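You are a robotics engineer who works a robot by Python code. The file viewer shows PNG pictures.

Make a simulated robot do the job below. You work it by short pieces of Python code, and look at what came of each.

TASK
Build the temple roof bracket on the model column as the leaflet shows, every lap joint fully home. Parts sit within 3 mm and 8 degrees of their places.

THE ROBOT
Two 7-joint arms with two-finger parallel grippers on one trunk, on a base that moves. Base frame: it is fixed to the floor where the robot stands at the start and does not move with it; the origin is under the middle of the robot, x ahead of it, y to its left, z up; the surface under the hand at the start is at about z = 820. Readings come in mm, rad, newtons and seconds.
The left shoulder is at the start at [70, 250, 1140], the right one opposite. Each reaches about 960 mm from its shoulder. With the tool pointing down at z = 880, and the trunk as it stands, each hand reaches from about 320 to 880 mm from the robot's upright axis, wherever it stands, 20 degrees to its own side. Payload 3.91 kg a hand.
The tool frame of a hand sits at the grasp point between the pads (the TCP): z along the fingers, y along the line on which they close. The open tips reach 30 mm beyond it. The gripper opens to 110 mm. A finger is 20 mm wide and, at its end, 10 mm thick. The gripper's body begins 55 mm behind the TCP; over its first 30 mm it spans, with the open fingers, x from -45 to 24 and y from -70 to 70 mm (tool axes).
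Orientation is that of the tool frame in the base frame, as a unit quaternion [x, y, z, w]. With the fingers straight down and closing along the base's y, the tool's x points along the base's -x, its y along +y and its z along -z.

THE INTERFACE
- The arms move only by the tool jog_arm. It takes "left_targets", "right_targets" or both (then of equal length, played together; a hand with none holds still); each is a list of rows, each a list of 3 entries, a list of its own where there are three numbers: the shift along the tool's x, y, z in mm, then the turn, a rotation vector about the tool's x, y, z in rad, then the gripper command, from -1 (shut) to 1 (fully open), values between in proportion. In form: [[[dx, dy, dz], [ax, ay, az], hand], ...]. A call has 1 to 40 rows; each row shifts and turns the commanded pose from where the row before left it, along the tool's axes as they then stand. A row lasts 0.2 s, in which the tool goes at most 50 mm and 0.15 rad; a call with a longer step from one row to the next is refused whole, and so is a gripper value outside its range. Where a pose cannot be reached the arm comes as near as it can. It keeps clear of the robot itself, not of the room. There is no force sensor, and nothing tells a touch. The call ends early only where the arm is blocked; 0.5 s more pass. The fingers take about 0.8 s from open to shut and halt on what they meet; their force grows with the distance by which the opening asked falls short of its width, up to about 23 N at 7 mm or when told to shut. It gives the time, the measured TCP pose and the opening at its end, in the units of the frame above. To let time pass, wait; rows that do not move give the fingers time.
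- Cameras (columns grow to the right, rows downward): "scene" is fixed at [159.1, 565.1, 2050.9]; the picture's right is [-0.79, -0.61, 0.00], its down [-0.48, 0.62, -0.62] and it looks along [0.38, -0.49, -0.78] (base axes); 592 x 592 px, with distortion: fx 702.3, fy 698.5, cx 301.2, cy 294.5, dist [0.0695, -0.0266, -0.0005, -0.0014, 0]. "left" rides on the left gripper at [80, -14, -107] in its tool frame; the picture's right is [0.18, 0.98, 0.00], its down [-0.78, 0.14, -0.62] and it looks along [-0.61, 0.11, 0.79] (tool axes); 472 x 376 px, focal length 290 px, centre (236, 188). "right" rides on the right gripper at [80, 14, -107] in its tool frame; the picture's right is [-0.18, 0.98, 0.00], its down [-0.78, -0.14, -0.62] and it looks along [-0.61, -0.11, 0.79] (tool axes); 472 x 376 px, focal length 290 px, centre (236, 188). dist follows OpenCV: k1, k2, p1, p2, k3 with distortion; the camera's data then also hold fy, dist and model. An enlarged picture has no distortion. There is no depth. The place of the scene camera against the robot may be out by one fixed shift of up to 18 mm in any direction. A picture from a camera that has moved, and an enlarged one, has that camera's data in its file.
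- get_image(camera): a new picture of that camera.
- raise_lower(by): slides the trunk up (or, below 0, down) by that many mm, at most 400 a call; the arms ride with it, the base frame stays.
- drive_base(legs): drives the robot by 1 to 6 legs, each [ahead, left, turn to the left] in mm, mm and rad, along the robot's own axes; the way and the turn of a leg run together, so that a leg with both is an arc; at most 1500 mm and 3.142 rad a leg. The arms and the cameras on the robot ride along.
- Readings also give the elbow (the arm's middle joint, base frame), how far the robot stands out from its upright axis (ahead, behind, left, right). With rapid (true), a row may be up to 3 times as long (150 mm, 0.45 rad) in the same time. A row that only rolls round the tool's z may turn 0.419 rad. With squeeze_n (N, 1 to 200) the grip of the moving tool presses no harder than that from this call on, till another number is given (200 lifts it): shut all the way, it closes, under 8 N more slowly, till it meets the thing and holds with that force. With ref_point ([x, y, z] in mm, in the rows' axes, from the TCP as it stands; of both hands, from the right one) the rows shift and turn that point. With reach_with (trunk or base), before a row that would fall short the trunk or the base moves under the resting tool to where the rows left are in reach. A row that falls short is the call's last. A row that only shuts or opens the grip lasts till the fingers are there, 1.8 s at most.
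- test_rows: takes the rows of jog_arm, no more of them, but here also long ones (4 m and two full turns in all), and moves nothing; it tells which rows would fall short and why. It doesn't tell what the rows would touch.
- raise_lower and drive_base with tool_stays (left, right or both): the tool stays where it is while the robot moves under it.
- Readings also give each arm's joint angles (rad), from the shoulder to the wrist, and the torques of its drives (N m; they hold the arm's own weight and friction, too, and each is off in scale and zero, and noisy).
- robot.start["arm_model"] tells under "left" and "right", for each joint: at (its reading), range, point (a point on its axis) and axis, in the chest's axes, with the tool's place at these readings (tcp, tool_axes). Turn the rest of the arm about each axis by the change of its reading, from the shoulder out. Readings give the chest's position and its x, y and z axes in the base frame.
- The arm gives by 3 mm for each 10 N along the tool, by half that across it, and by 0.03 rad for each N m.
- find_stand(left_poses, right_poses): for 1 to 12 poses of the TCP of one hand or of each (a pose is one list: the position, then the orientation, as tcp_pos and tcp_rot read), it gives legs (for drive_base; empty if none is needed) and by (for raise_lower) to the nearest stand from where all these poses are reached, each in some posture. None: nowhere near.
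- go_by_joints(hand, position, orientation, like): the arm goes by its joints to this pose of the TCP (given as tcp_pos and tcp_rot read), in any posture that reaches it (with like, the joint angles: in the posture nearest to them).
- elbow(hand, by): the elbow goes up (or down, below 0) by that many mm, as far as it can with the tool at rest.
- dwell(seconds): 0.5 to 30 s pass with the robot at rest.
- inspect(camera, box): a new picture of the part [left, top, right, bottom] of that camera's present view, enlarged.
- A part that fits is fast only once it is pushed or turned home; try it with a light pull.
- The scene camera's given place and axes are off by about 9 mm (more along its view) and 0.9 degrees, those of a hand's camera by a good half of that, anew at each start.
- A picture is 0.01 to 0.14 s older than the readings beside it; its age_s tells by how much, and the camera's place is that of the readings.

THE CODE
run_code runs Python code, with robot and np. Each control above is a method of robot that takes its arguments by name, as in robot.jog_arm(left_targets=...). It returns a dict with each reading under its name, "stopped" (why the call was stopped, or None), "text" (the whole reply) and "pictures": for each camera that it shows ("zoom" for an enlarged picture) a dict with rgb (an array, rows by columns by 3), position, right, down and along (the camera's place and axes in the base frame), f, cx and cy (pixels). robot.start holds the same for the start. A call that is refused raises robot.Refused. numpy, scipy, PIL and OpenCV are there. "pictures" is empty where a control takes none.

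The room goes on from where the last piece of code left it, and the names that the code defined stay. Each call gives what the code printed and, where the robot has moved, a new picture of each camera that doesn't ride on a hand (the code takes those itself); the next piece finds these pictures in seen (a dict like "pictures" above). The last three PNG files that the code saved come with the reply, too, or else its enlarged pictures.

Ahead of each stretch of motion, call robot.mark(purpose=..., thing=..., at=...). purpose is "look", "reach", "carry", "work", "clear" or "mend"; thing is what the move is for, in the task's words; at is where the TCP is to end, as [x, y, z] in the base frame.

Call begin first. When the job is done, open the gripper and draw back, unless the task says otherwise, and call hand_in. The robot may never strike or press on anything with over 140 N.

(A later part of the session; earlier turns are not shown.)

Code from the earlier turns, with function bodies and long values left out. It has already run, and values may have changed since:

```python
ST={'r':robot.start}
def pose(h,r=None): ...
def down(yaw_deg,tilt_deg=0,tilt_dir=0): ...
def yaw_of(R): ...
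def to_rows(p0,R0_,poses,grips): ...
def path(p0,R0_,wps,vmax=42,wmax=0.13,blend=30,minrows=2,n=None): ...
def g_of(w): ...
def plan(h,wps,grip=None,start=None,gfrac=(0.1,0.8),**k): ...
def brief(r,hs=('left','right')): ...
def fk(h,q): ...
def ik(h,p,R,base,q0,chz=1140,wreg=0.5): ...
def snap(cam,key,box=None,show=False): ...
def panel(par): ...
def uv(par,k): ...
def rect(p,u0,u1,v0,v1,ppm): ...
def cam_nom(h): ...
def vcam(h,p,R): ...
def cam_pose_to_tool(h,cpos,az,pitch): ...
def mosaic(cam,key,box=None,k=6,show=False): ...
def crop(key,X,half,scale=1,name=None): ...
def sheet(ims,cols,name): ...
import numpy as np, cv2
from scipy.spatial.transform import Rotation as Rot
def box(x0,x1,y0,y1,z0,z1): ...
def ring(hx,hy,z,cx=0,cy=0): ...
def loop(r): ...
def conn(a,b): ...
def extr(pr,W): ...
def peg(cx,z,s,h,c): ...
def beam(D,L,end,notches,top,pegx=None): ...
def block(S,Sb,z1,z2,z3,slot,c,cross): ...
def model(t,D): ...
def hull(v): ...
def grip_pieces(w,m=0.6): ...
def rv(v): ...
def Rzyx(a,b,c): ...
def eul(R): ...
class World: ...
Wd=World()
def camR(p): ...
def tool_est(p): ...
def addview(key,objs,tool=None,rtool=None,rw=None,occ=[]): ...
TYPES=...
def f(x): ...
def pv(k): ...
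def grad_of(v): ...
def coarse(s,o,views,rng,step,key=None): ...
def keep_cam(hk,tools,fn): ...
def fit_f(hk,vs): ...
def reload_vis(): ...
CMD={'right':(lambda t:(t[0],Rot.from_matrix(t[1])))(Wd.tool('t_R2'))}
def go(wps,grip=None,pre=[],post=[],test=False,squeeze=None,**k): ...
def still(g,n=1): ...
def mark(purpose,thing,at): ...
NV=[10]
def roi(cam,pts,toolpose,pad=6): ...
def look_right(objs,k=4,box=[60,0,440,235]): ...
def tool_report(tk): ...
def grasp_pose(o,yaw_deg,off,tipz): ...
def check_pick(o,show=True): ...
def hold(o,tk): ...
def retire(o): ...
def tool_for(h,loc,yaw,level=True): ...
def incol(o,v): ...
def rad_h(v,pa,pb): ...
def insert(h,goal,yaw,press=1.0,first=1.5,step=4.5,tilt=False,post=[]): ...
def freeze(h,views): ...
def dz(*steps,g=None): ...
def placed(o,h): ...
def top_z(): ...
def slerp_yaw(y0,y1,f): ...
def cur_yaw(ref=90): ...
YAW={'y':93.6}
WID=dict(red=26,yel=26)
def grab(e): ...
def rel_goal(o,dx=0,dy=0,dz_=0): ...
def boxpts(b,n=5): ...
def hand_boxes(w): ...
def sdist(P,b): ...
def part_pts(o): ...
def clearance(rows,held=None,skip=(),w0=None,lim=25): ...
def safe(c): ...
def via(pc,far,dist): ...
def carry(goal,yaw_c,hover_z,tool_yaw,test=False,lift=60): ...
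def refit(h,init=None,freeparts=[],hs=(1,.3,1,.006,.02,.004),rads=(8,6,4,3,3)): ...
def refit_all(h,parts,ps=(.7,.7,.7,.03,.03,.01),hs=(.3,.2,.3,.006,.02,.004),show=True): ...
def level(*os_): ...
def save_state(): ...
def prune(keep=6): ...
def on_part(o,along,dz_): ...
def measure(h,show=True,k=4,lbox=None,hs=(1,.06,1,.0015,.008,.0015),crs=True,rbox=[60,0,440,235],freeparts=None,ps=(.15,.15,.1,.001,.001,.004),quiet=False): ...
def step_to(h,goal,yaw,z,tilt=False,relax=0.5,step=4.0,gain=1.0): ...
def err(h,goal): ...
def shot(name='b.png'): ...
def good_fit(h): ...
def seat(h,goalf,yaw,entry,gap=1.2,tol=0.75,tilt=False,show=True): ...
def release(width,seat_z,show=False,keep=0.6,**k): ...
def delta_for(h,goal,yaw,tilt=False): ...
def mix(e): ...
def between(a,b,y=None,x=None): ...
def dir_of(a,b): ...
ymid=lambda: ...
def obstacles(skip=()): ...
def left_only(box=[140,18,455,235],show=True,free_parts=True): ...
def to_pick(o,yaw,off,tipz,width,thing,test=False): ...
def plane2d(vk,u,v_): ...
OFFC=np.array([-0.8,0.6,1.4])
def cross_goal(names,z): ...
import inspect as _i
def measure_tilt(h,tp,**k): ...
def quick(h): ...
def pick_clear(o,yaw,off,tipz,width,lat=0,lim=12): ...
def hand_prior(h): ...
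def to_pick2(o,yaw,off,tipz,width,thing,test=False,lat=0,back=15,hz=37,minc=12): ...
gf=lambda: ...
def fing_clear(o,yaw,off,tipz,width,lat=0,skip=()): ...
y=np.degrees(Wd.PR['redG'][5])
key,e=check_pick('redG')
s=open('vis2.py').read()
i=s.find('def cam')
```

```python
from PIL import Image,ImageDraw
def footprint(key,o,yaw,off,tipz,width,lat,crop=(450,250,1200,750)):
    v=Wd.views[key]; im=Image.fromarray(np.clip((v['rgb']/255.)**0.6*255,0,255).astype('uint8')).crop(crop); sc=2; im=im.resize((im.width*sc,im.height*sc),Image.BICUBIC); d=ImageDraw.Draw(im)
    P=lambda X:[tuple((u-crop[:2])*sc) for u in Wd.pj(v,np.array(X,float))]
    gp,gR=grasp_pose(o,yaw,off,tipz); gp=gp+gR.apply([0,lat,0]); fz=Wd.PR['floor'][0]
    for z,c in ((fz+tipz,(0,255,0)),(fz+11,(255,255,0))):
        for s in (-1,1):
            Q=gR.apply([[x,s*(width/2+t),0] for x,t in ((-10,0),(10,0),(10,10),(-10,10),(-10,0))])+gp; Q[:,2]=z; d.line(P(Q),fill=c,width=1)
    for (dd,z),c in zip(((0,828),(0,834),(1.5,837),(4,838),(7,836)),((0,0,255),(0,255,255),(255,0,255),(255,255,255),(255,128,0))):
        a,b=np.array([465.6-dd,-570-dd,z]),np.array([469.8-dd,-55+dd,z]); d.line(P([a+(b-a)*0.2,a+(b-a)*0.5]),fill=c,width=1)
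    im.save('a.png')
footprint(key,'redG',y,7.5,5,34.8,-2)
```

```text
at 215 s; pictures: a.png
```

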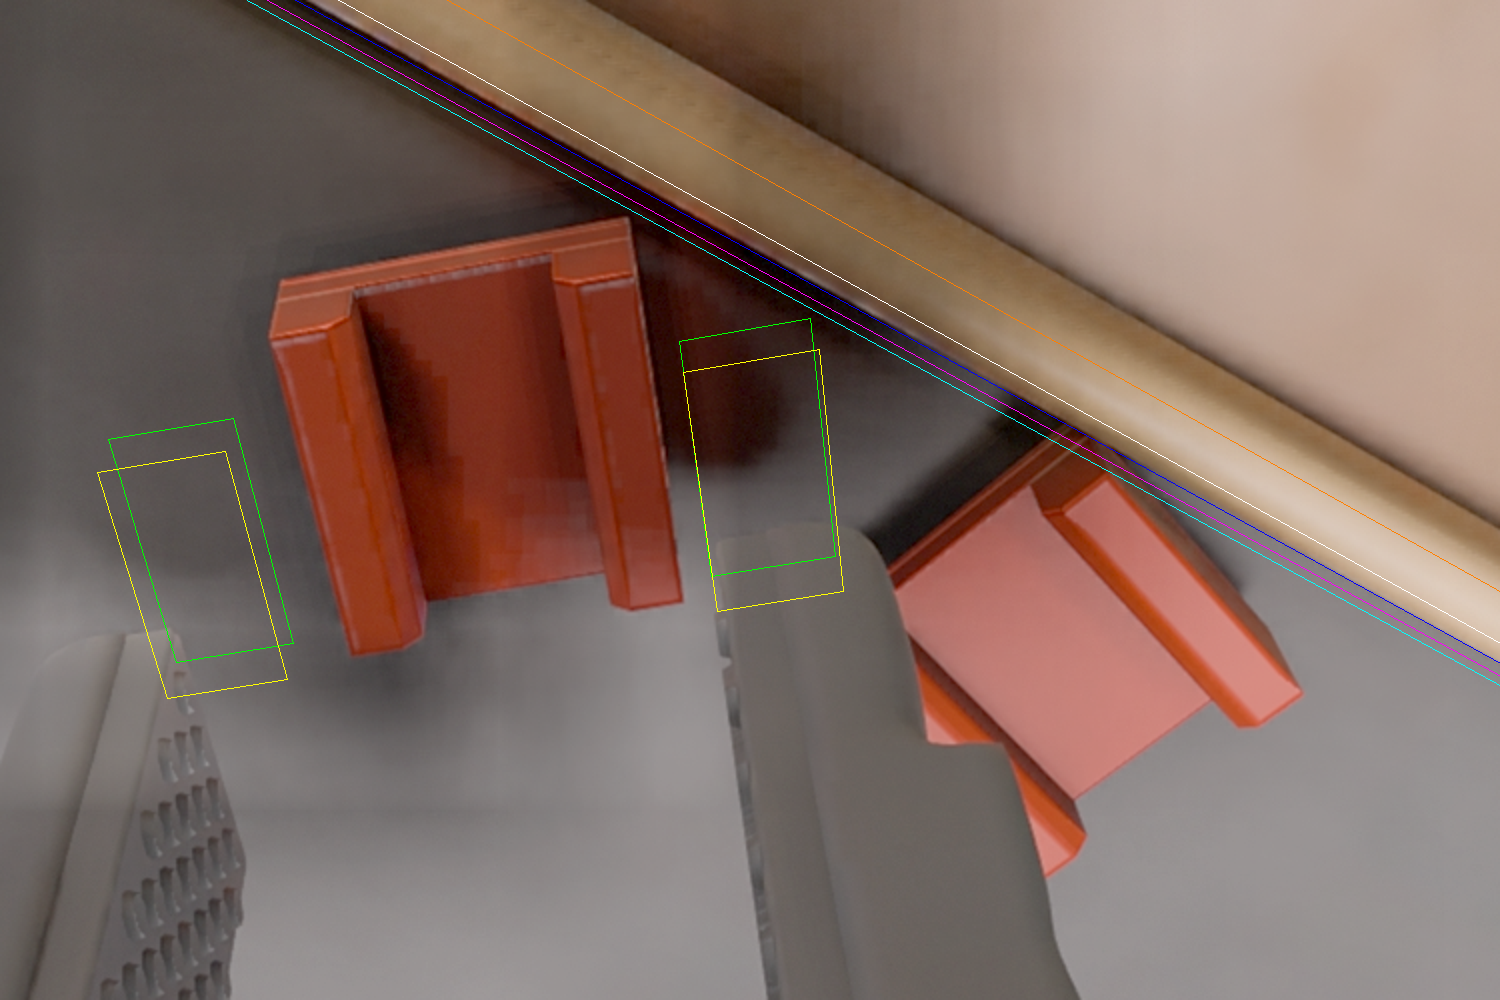

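```python
def grab2(e,lat,off=None,vmax=12):
    o,yaw,off0,tipz,thing=ST['pick']; off=off0 if off is None else off; t=TYPES[o]; per=180
    yaw=yaw+(np.degrees(Wd.PR[o][5])-yaw+45)%90-45
    gp,gR=grasp_pose(o,yaw,off,tipz); gp=gp+gR.apply([0,lat,0]); mark('reach',thing,gp)
    r=go([(gp-e[0],Rot.from_rotvec([0,0,-0.5*e[1][2]])*gR)],vmax=vmax,post=still(-1))
    w=r['right_gripper_width']; assert abs(w-WID.get(t,14))<2.5,w
    h=o+'_h'; rel=round(((np.degrees(Wd.PR[o][5])-yaw)%per)/90)*90%per
    Wd.obj[h]=dict(type=t,par='hand'); Wd.PR[h]=np.array([off,0,-30-tipz,0,0,np.radians(rel)],float); retire(o); ST['held']=(o,h,thing)
    return h
h=grab2(mix(e),-1.4,off=6.7); gf=lambda:on_part('blueL',82,20); yc=89.97
print(gf()); carry(gf(),yc,gf()[2]+6+3.0,93.6,test=True)
NV[0]+=1; k_='R%d'%NV[0]; mosaic('right',k_,[120,40,380,215],4,True)
```

```text
rows 6 t 216.8 stopped None | cmd [ 492.517 -416.86   860.307] read-cmd [0.183 1.36  0.493] [-1.966  5.671  3.222] w 25.3 
   q [1.065, 1.597, -1.792, 2.288, -2.086, 1.038, -2.66] tau [6.37, 8.71, 4.99, 3.9, 0.02, 0.12, 0.12] chest [75.3, -100.2, 1256.9]
[-0.092 81.277 70.608]
clearance {'redH': (6.4, 0), 'rim': (3.5, 0)}
21 every row is in reach
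at 217 s; pictures: scene, R92.png
```

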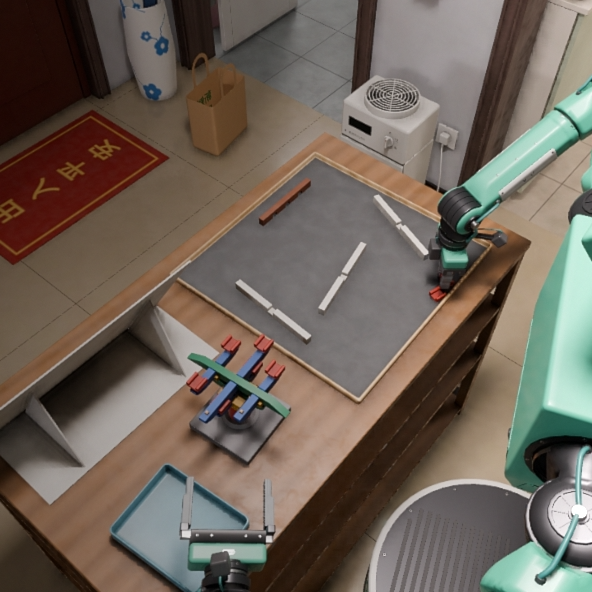

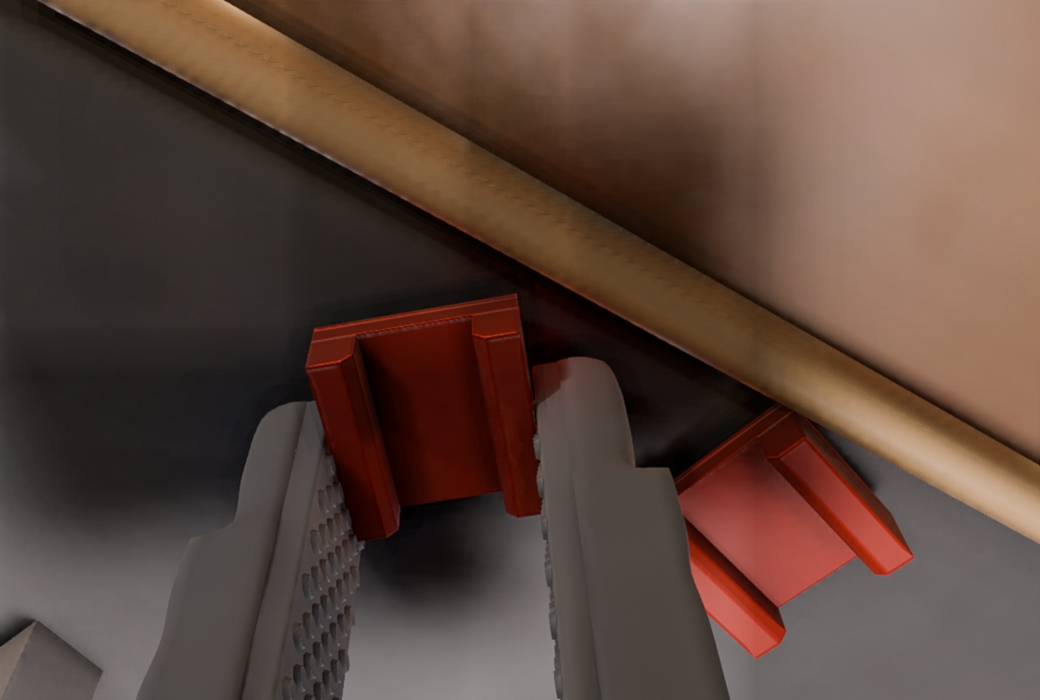

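```python
def end_clear(h,goal,yaw_c,dzs=(22,0),w0=26,lim=25):
    sv=CMD['right']; tp,tR=tool_for(h,goal,yaw_c,level=False); CMD['right']=(tp+[0,0,dzs[0]],tR)
    try: return clearance(plan('right',[(tp+[0,0,dzs[1]],tR)],start=CMD['right'],vmax=8),w0=w0,lim=lim)
    finally: CMD['right']=sv
c=end_clear(h,gf(),yc,w0=37); print(c); assert c.get('left hand',(99,))[0]>30 and c.get('panel',(99,))[0]>25
carry(gf(),yc,gf()[2]+6+3.2,93.6); measure(h); print(err(h,gf()))
```

```text
{'redF': (19.7, 4), 'blueL': (13.0, 4), 'blue2': (14.0, 4), 'blue3': (13.8, 4), 'redA': (7.8, 4)}
clearance {'redH': (6.4, 0), 'rim': (3.5, 0)}
21 every row is in reach
rows 21 t 222.2 stopped None | cmd [ 620.745  190.025 1013.779] read-cmd [ 1.155 -2.025 -0.079] [ 0.175 -5.652 -2.59 ] w 25.3 
   q [1.452, 0.028, -1.538, 1.269, -1.7, 1.562, -0.073] tau [30.47, -0.74, 7.67, 0.98, 0.09, 0.13, 0.06] chest [77.3, -98.2, 1257.5]
coarse hand [ 0.    -0.4   -0.004] 0.52
R93 coarse 0.59 [0.5 0.  1. ] 0.64
 R col 20/29 0.52 plate 52/54 0.37 big 12/28 0.28 blue1 5/9 0.38 garm 4/5 0.41 yel1 4/8 0.43 redF 17/17 0.85 blueL 73/100 0.48 blue2 29/59 0.70 blue3 31/31 0.53 ang 106/116 0.43 redA 163/191 0.44 redG_h 145/188 0.44
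 L col 16/16 0.50 plate 25/25 0.53 big 120/135 0.34 blue1 57/62 0.69 garm 38/53 0.63 yel1 2/2 0.50 yel2 51/60 0.24 redE 8/8 0.30 redF 96/103 0.33 blueL 162/182 0.73 blue2 45/53 0.50 blue3 149/174 0.77 ang 116/130 0.23 redB 116/120 0.37 redC 126/132 0.41 redA 33/38 0.60 redD 156/166 0.48 redG_h 148/177 0.48
 true-cmd [ 1.48  -1.08   0.248]
 in hand [  7.079  -0.066 -35.16 ] [-0.128 -0.016  0.075] 
 HELD IN COLUMN FRAME [ 2.273 79.798 78.49  -0.314  0.047 89.931]
[-2.46   1.473 -7.864]
at 222 s; pictures: scene, a.png, b.png
```

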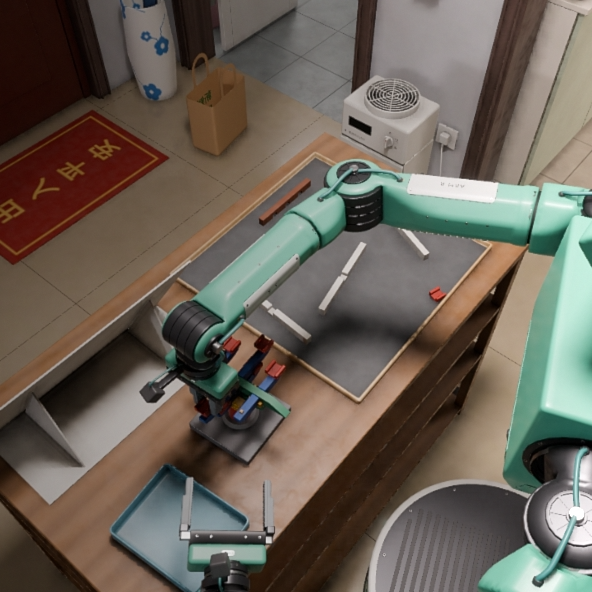

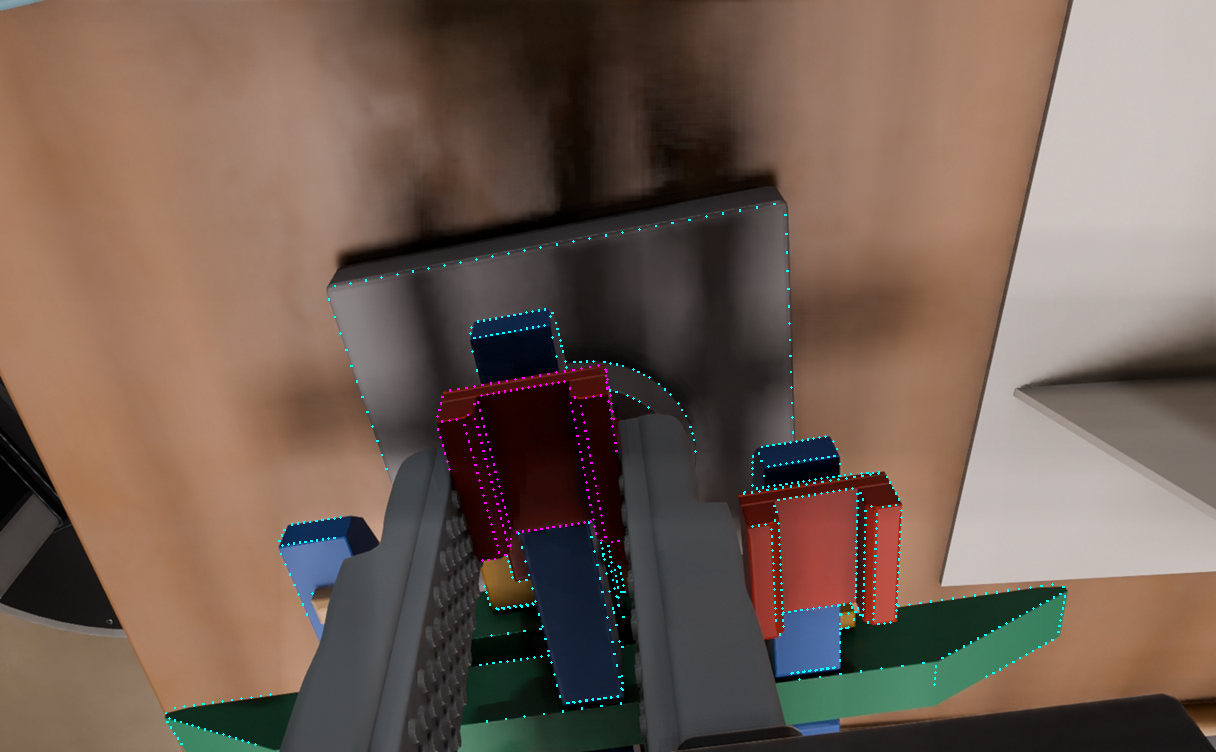

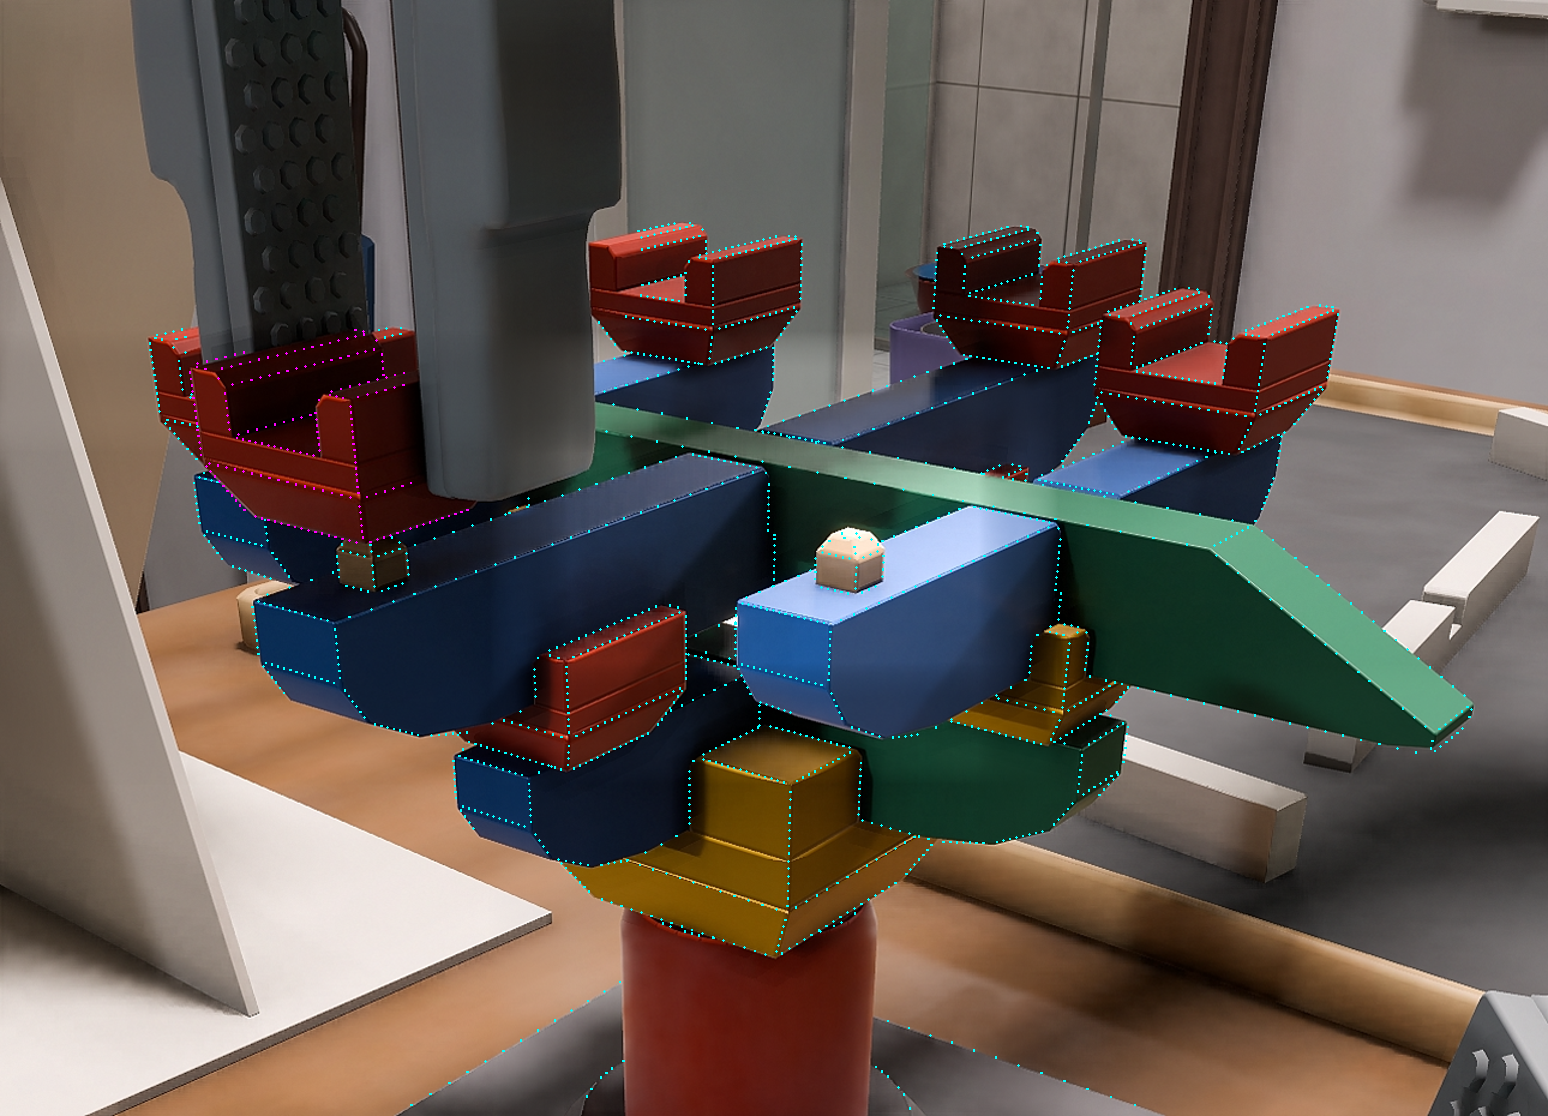

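```python
g=gf(); step_to(h,g,yc,g[2]+6.8,relax=0.45,gain=1.0); quick(h)
```

```text
rows 2 t 222.6 stopped None | cmd [ 619.135  190.855 1011.972] read-cmd [ 0.765 -0.955 -0.972] [-1.194 -7.109 -2.59 ] w 25.3 
   q [1.45, 0.023, -1.539, 1.267, -1.702, 1.56, -0.07] tau [30.32, 0.04, 6.96, 1.91, -0.07, -0.06, 0.17] chest [77.2, -98.0, 1257.5]
R94 coarse 0.59 [ 0.25 -1.25  1.5 ] 0.65
 true-cmd [ 1.229 -0.864  0.893]
 in hand [  7.125  -0.076 -35.13 ] [-0.123 -0.115  0.074] 
 HELD IN COLUMN FRAME [ 0.466 80.974 77.351 -0.269 -0.004 89.931]
err [-0.673  0.317 -6.718] True
at 223 s; pictures: scene, b.png
```

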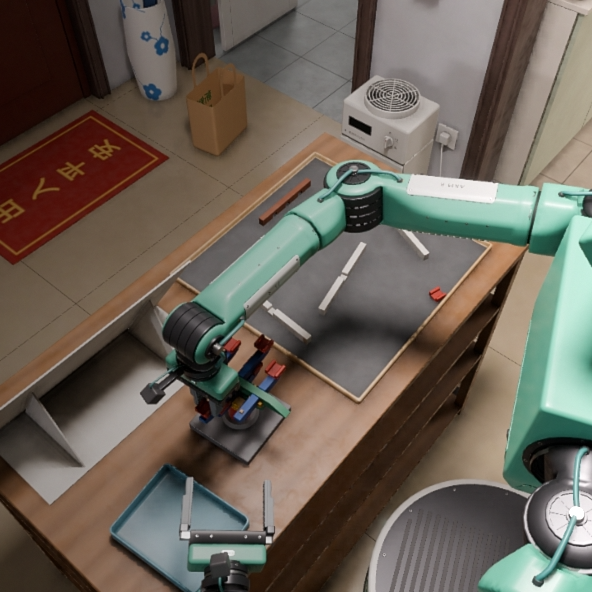

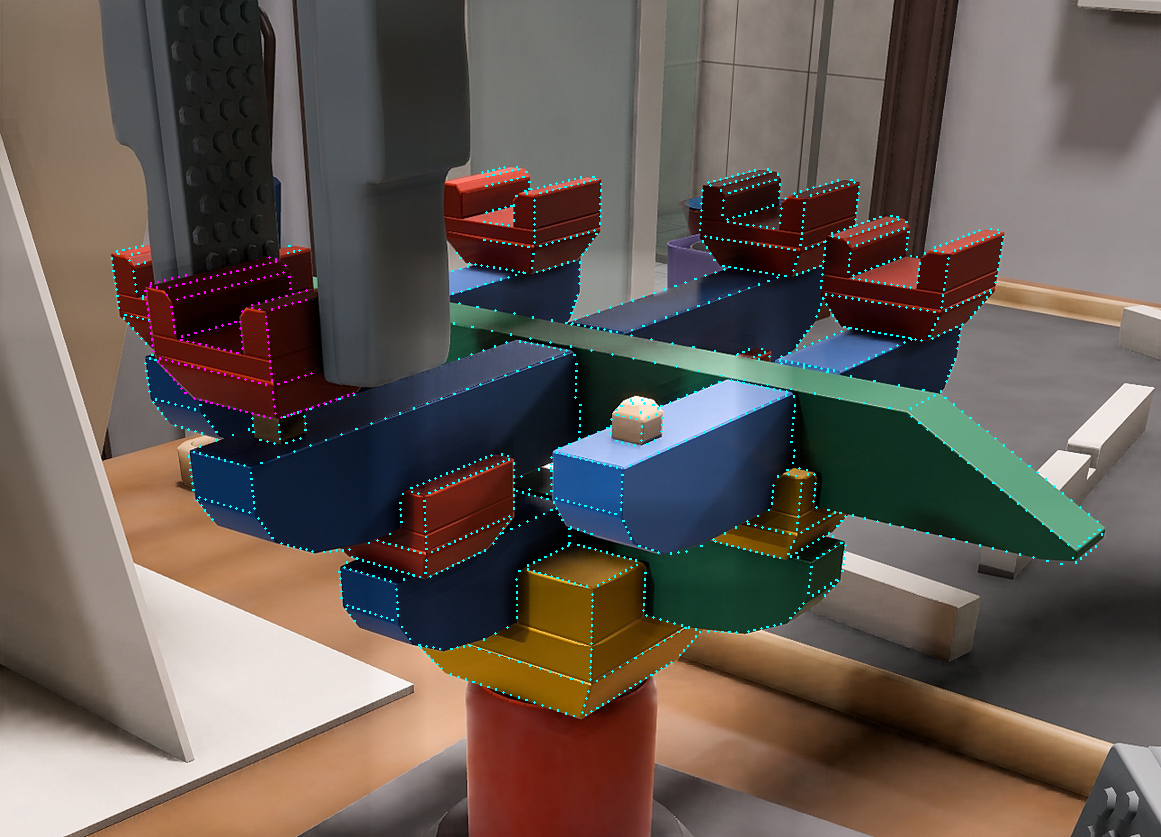

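```python
g=gf(); step_to(h,g,yc,g[2]+1.4,relax=0.25,gain=1.0); quick(h)
```

```text
rows 3 t 223.8 stopped None | cmd [ 618.9    190.913 1006.402] read-cmd [ 0.6    1.087 -1.002] [-1.194 -7.109 -2.59 ] w 25.3 
   q [1.442, 0.019, -1.545, 1.262, -1.707, 1.552, -0.072] tau [30.93, -0.85, 7.43, 1.56, 0.02, -0.03, 0.15] chest [77.2, -98.1, 1257.5]
R95 coarse 0.59 [ 0.   -1.75  1.  ] 0.63
 true-cmd [ 1.044 -0.406  0.005]
 in hand [  7.109  -0.078 -35.107] [-0.136 -0.014  0.061] 
 HELD IN COLUMN FRAME [ 0.09  81.506 70.918 -0.303  0.087 89.96 ]
err [-0.372 -0.076 -0.312] True
at 224 s; pictures: scene, b.png
```

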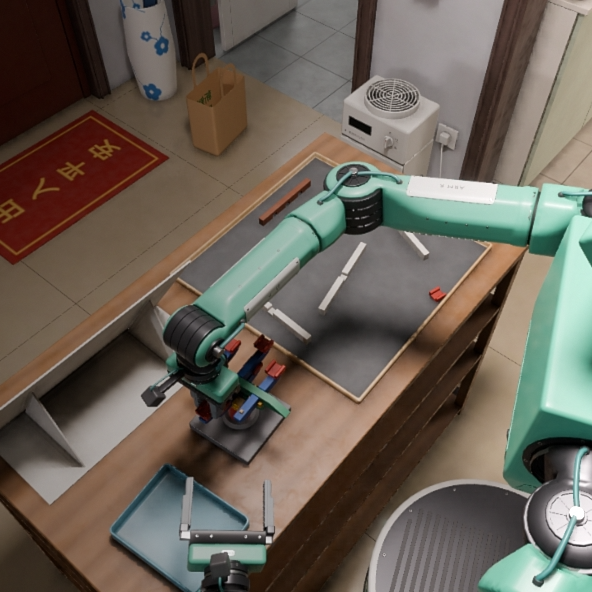

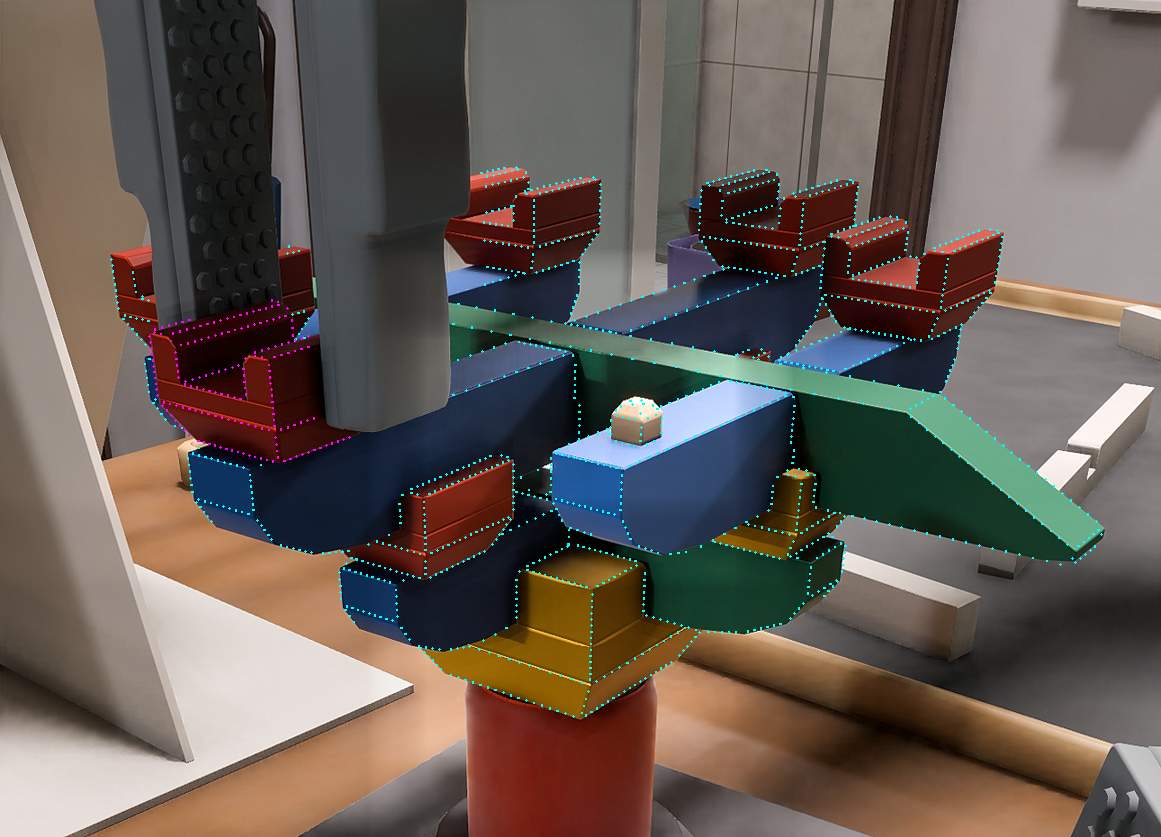

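```python
release(36,70.8); shot()
y=np.degrees(Wd.PR['redH'][5])-90; OB=obstacles(())
for off,lat in ((6,0),(7,0),(7,1),(7,-1),(8,0)): print(off,lat,fing_clear('redH',y,off,4,34,lat))
to_pick2('redH',y,7,4,34,'red block',test=True,back=80)
```

```text
rows 1 t 224.4 stopped None | cmd [ 618.9    190.913 1006.402] read-cmd [ 1.7    1.287 -1.202] [-2.826 -0.088 -2.59 ] w 35.6 
   q [1.442, 0.019, -1.545, 1.258, -1.707, 1.553, -0.073] tau [31.62, -0.92, 7.38, 1.53, 0.01, 0.08, 0.13] chest [77.3, -98.1, 1257.5]
R96 coarse 0.59 [ 0.25 -1.5   1.  ] 0.62
 true-cmd [ 1.674  0.162 -0.046]
   big [ 0.159 -0.206 -0.039  0.07  -0.051 89.627] moved [-0.06   0.009 -0.014]
   blue1 [ 0.325 -0.047 21.016 -0.037  0.074 90.146] moved [-0.054  0.026  0.098]
   garm [  -0.129   -0.687   20.913    0.012    0.03  -179.841] moved [ 0.098 -0.187 -0.082]
   yel1 [  47.928   -0.69    41.029    0.002   -0.007 -179.96 ] moved [0.073 0.021 0.001]
   yel2 [ -48.214   -0.813   41.02     0.002   -0.002 -179.614] moved [ 0.032 -0.062 -0.035]
   redE [  0.172 -48.039  40.847  -0.      0.001  90.102] moved [0.006 0.003 0.001]
   redF [-0.06  47.515 40.964 -0.07  -0.036 90.267] moved [ 0.005 -0.052  0.03 ]
   blueL [-0.171 -0.488 50.613 -0.161 -0.049 90.125] moved [0.021 0.082 0.008]
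   blue2 [47.82  -0.695 50.76  -0.004 -0.053 90.198] moved [ 0.052 -0.046  0.031]
   blue3 [-48.394  -1.313  50.903  -0.128  -0.004  89.136] moved [ 0.039 -0.068  0.01 ]
   ang [  -0.315   -1.133   50.885    0.044   -0.001 -179.579] moved [ 0.078 -0.045 -0.015]
   redB [ 48.011 -49.121  70.97    0.004  -0.055  90.743] moved [ 0.014 -0.026  0.026]
   redC [ -0.006 -83.054  70.908   0.056  -0.026  90.493] moved [ 0.091  0.042 -0.035]
   redA [47.938 47.615 71.144  0.003 -0.018 89.863] moved [0.136 0.011 0.012]
   redD [-49.357 -49.668  70.951  -0.053   0.084 -89.68 ] moved [ 0.001 -0.036 -0.007]
   redG [-0.197 81.617 70.925 -0.006 -0.044 89.89 ] moved [-0.287  0.111  0.125]
6 0 {'rim': 2.3}
7 0 {'rim': 3.2}
7 1 {'rim': 3.3}
7 -1 {'rim': 2.7}
8 0 {'rim': 4.0}
{'redF': (29.9, 0), 'blueL': (18.9, 0), 'blue2': (21.8, 0), 'blue3': (20.4, 0), 'redC': (29.0, 5), 'redA': (9.1, 0), 'redD': (28.8, 5), 'redG': (4.1, 0), 'redH': (19.7, 18), 'rim': (25.9, 18)}
{'rim': (3.2, 5)}
19 every row is in reach
at 224 s; pictures: scene, b.png
```

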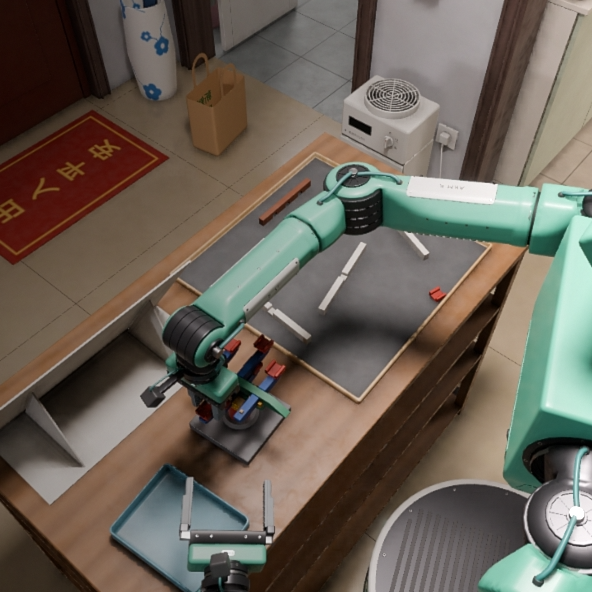

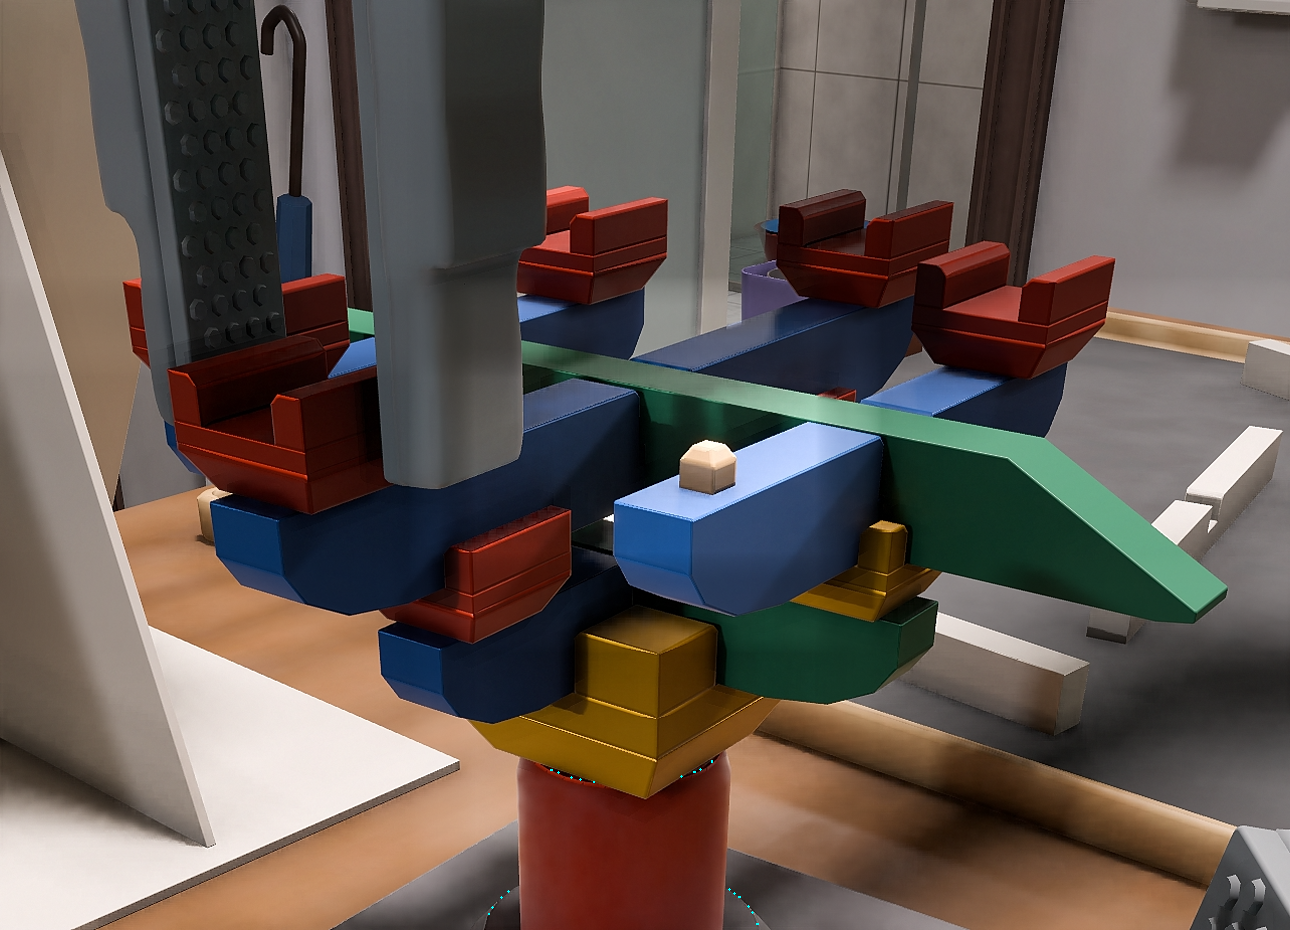

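```python
to_pick2('redH',y,6,4,35,'red block',back=80); key,e=check_pick('redH',show=False); footprint(key,'redH',y,6,4,35,0,crop=(350,200,1100,750))
```

```text
{'redF': (29.9, 0), 'blueL': (18.9, 0), 'blue2': (21.8, 0), 'blue3': (20.4, 0), 'redC': (29.1, 5), 'redA': (9.1, 0), 'redD': (28.8, 5), 'redG': (4.1, 0), 'redH': (19.8, 18), 'rim': (25.5, 18)}
{'rim': (2.1, 5)}
19 every row is in reach
rows 19 t 229.2 stopped None | cmd [ 487.733 -373.064  891.585] read-cmd [0.367 0.964 2.015] [-3.34   4.565 -3.774] w 35.6 
   q [1.077, 1.534, -1.717, 2.375, -2.075, 1.162, -1.562] tau [7.89, 8.32, 4.67, 4.22, 0.09, 0.19, 0.15] chest [75.7, -100.1, 1260.2]
coarse (array([ 1.  , -1.75,  0.  ]), np.float64(0.6325877686872097))
R97 {'white1': (6, 6, 0.47), 'redH': (142, 208, 0.58)}
part shift [0.12  0.224 0.    0.    0.    0.001]
true [ 488.526 -373.331  893.271] true-cmd [ 0.793 -0.267  1.686] [-4.773  2.946 -2.727]  true-read [ 1.001 -1.396 -0.012] [-0.522  0.19   0.863]
at 229 s; pictures: scene, a.png
```

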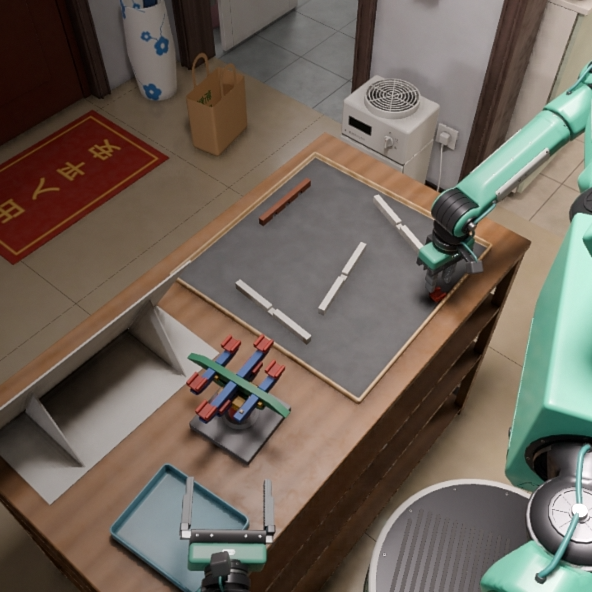

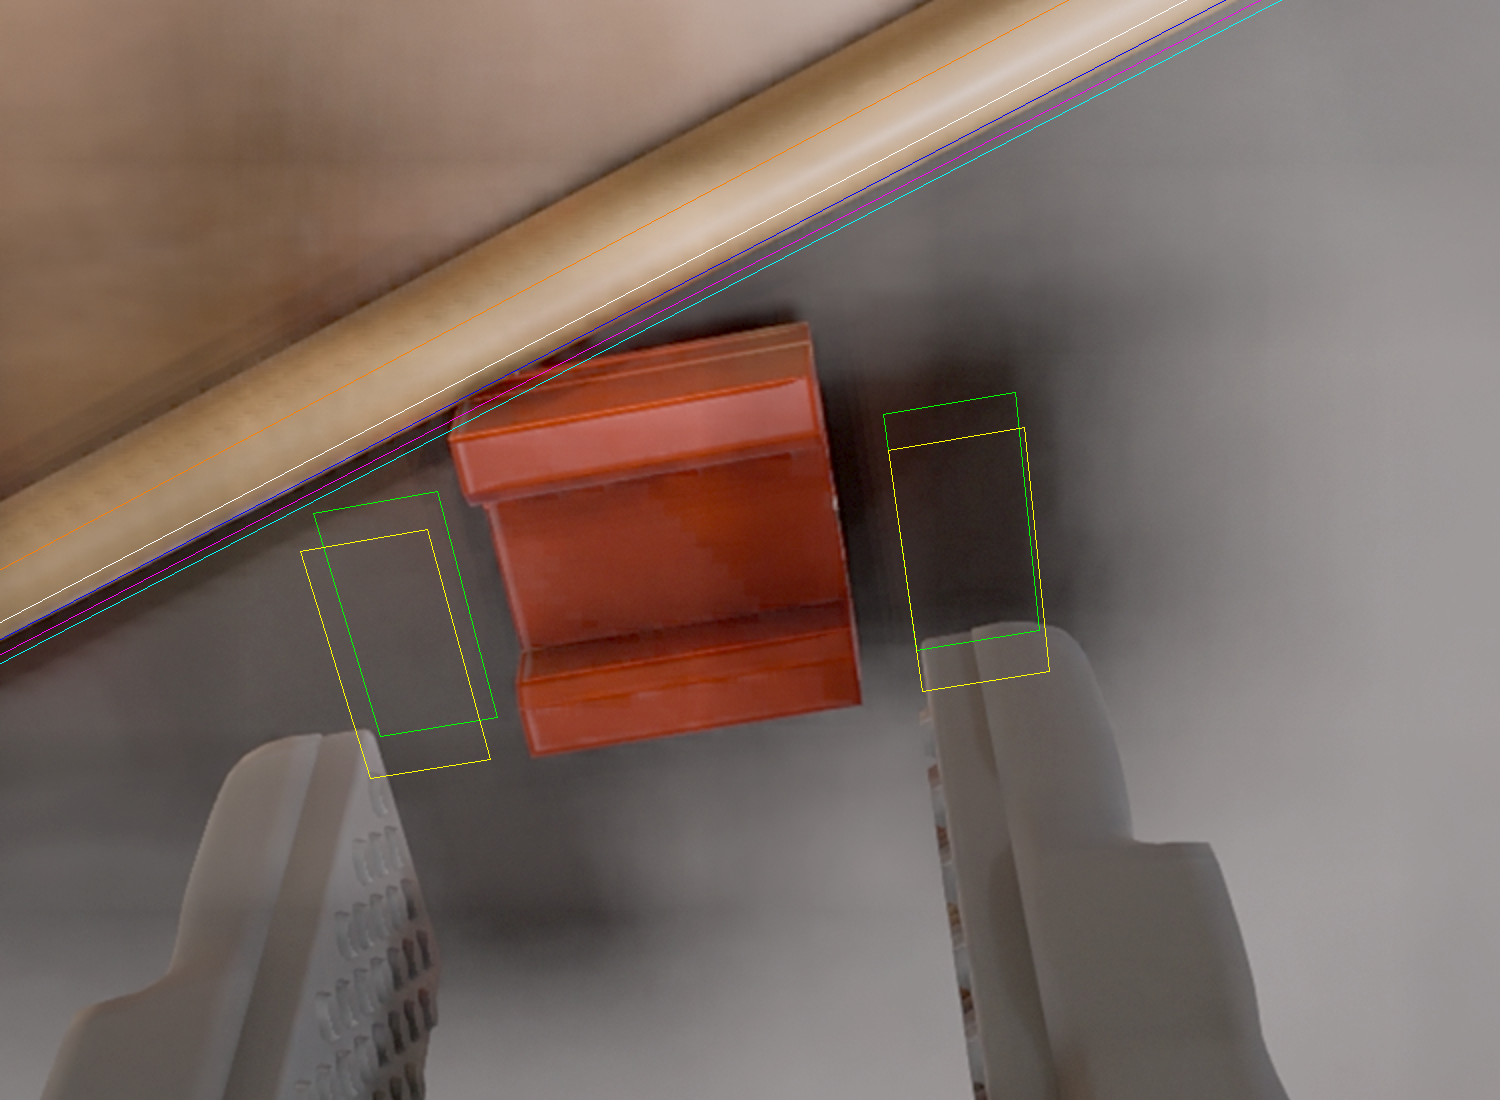

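```python
h=grab2((0.85*e[0]+0.15*np.array([-0.7,0.3,1.0]),e[1]),0.7,off=6); gf=lambda:on_part('blue3',48,20); yc=269.5
print(gf(),Wd.PR[h]); print(end_clear(h,gf(),yc,w0=37)); carry(gf(),yc,gf()[2]+6+3.5,183.2,test=True)
```

```text
rows 6 t 231.0 stopped None | cmd [ 486.498 -371.383  858.603] read-cmd [-0.598  0.283  0.197] [-1.673  2.28  -6.38 ] w 25.4 
   q [1.016, 1.484, -1.751, 2.327, -2.159, 1.098, -1.52] tau [8.63, 8.74, 4.97, 4.58, 0.12, 0.17, 0.06] chest [75.7, -100.1, 1260.2]
[-47.67   46.682  70.903] [  6.      0.    -34.      0.      0.      1.571]
{'yel2': (18.8, 4), 'blueL': (24.7, 4), 'blue3': (5.0, 4), 'ang': (13.4, 4), 'redG': (18.2, 1)}
clearance {'rim': (-0.6, 0)}
Traceback (most recent call last):
  File "code118", line 2, in <module>
    print(gf(),Wd.PR[h]); print(end_clear(h,gf(),yc,w0=37)); carry(gf(),yc,gf()[2]+6+3.5,183.2,test=True)
                                                             ~~~~~^^^^^^^^^^^^^^^^^^^^^^^^^^^^^^^^^^^^^^^
  File "code43", line 66, in carry
    rows=plan('right',wps,start=CMD['right'],blend=24); c=clearance(rows[:-3],held=h,w0=WID.get(TYPES[o],14)); safe(c)
                                                                                                               ~~~~^^^
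  File "code43", line 39, in safe
    for k,(m,i) in c.items(): assert m>(35 if k in('panel','left hand') else 1.0),(k,m,i)
                                     ^^^^^^^^^^^^^^^^^^^^^^^^^^^^^^^^^^^^^^^^^^^^
AssertionError: ('rim', -0.6, 0)
at 231 s; pictures: scene
```

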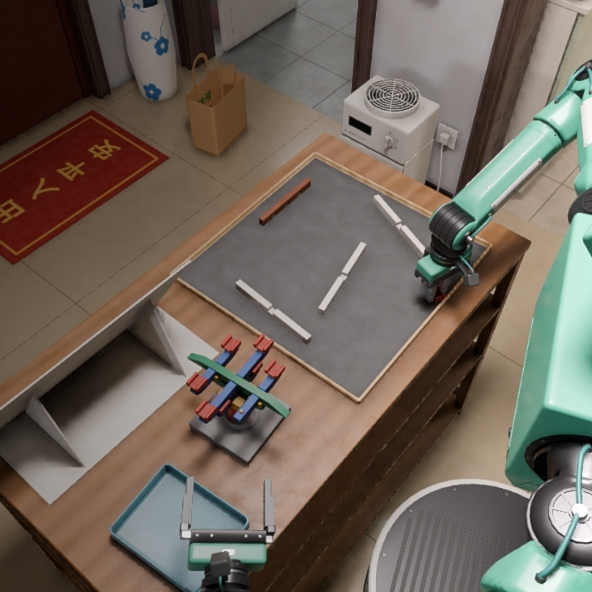

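```python
def carry2(goal,yaw_c,hover_z,tool_yaw,test=False,lift=(0,0,60),w=None,fw=None,minc=12,over=20,r0=1):
    o,h,thing=ST['held']; tp,tR=tool_for(h,(goal[0],goal[1],hover_z),yaw_c,level=False); tp=tp-OFFC
    assert abs((yaw_of(tR)-tool_yaw+180)%360-180)<10,(yaw_of(tR),tool_yaw)
    y1=tool_yaw+(yaw_of(tR)-tool_yaw+180)%360-180
    p0,R0_=CMD['right']; y0=cur_yaw(YAW['y']); zc=max(top_z()+over-Wd.PR[h][2],tp[2]+22)
    w=via(tp[:2],p0[:2],190) if w is None else np.array(w,float); f=np.linalg.norm(w-p0[:2])/(np.linalg.norm(w-p0[:2])+np.linalg.norm(tp[:2]-w))
    wps=[(p0+lift,R0_),(np.r_[w,zc+8],slerp_yaw(y0,y1,fw if fw is not None else min(1,f*1.05))),(np.r_[tp[:2],zc+4],tR),(tp,tR)]
    rows=plan('right',wps,start=CMD['right'],blend=24); c=clearance(rows[:-3],held=h,w0=WID.get(TYPES[o],14),lim=35); print(c)
    assert all(v[0]>(35 if k in('panel','left hand') else minc) or v[1]<=r0 for k,v in c.items()),c
    t=robot.test_rows(right_targets=rows)['text']; print(len(rows),t); assert t.startswith('every row')
    if test: return
    mark('carry',thing,tp+OFFC-[0,0,hover_z-goal[2]]); r=go(wps,blend=24); YAW['y']=y1; return r
carry2(gf(),yc,gf()[2]+6+3.5,183.2,lift=(7,0,50)); measure(h); print(err(h,gf()))
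```

```text
{'rim': (0.7, 0), 'redD': (26.9, 13)}
18 every row is in reach
rows 18 t 235.6 stopped None | cmd [ 580.997  159.535 1013.374] read-cmd [ 1.703  1.665 -1.274] [-1.999 -0.054 -5.785] w 25.4 
   q [1.459, 0.099, -1.564, 1.47, -1.688, 1.555, -1.504] tau [29.31, -0.01, 7.85, 1.55, 0.02, -0.04, 0.07] chest [77.5, -98.0, 1255.4]
coarse hand [-1.2    0.8   -0.016] 0.63
R98 coarse 0.58 [ 0.  -0.5  1.5] 0.59
 R col 41/52 0.44 plate 32/42 0.62 blue1 21/24 0.45 garm 22/24 0.45 yel1 4/8 0.48 yel2 32/37 0.71 redE 32/106 0.17 blueL 72/81 0.41 blue2 14/18 0.67 blue3 135/170 0.60 ang 94/140 0.59 redC 51/61 0.46 redD 104/137 0.77 redG 51/82 0.43 redH_h 114/167 0.83
 L col 16/16 0.56 plate 25/25 0.66 big 126/135 0.35 blue1 56/62 0.77 garm 41/52 0.66 yel2 51/61 0.25 redE 8/8 0.19 redF 94/103 0.26 blueL 64/81 0.59 blue2 52/54 0.72 blue3 130/170 0.65 ang 99/120 0.24 redC 75/84 0.36 redA 135/152 0.31 redD 153/165 0.45 redG 219/233 0.33 redH_h 94/114 0.66
 true-cmd [ 1.195  1.52  -0.452]
 in hand [  4.753  -0.044 -33.11 ] [-0.701  0.201 90.072] 
 HELD IN COLUMN FRAME [-44.307  47.468  79.432  -0.585   0.106 -90.622]
[-3.338 -0.878 -8.495]
at 236 s; pictures: scene, a.png, b.png
```

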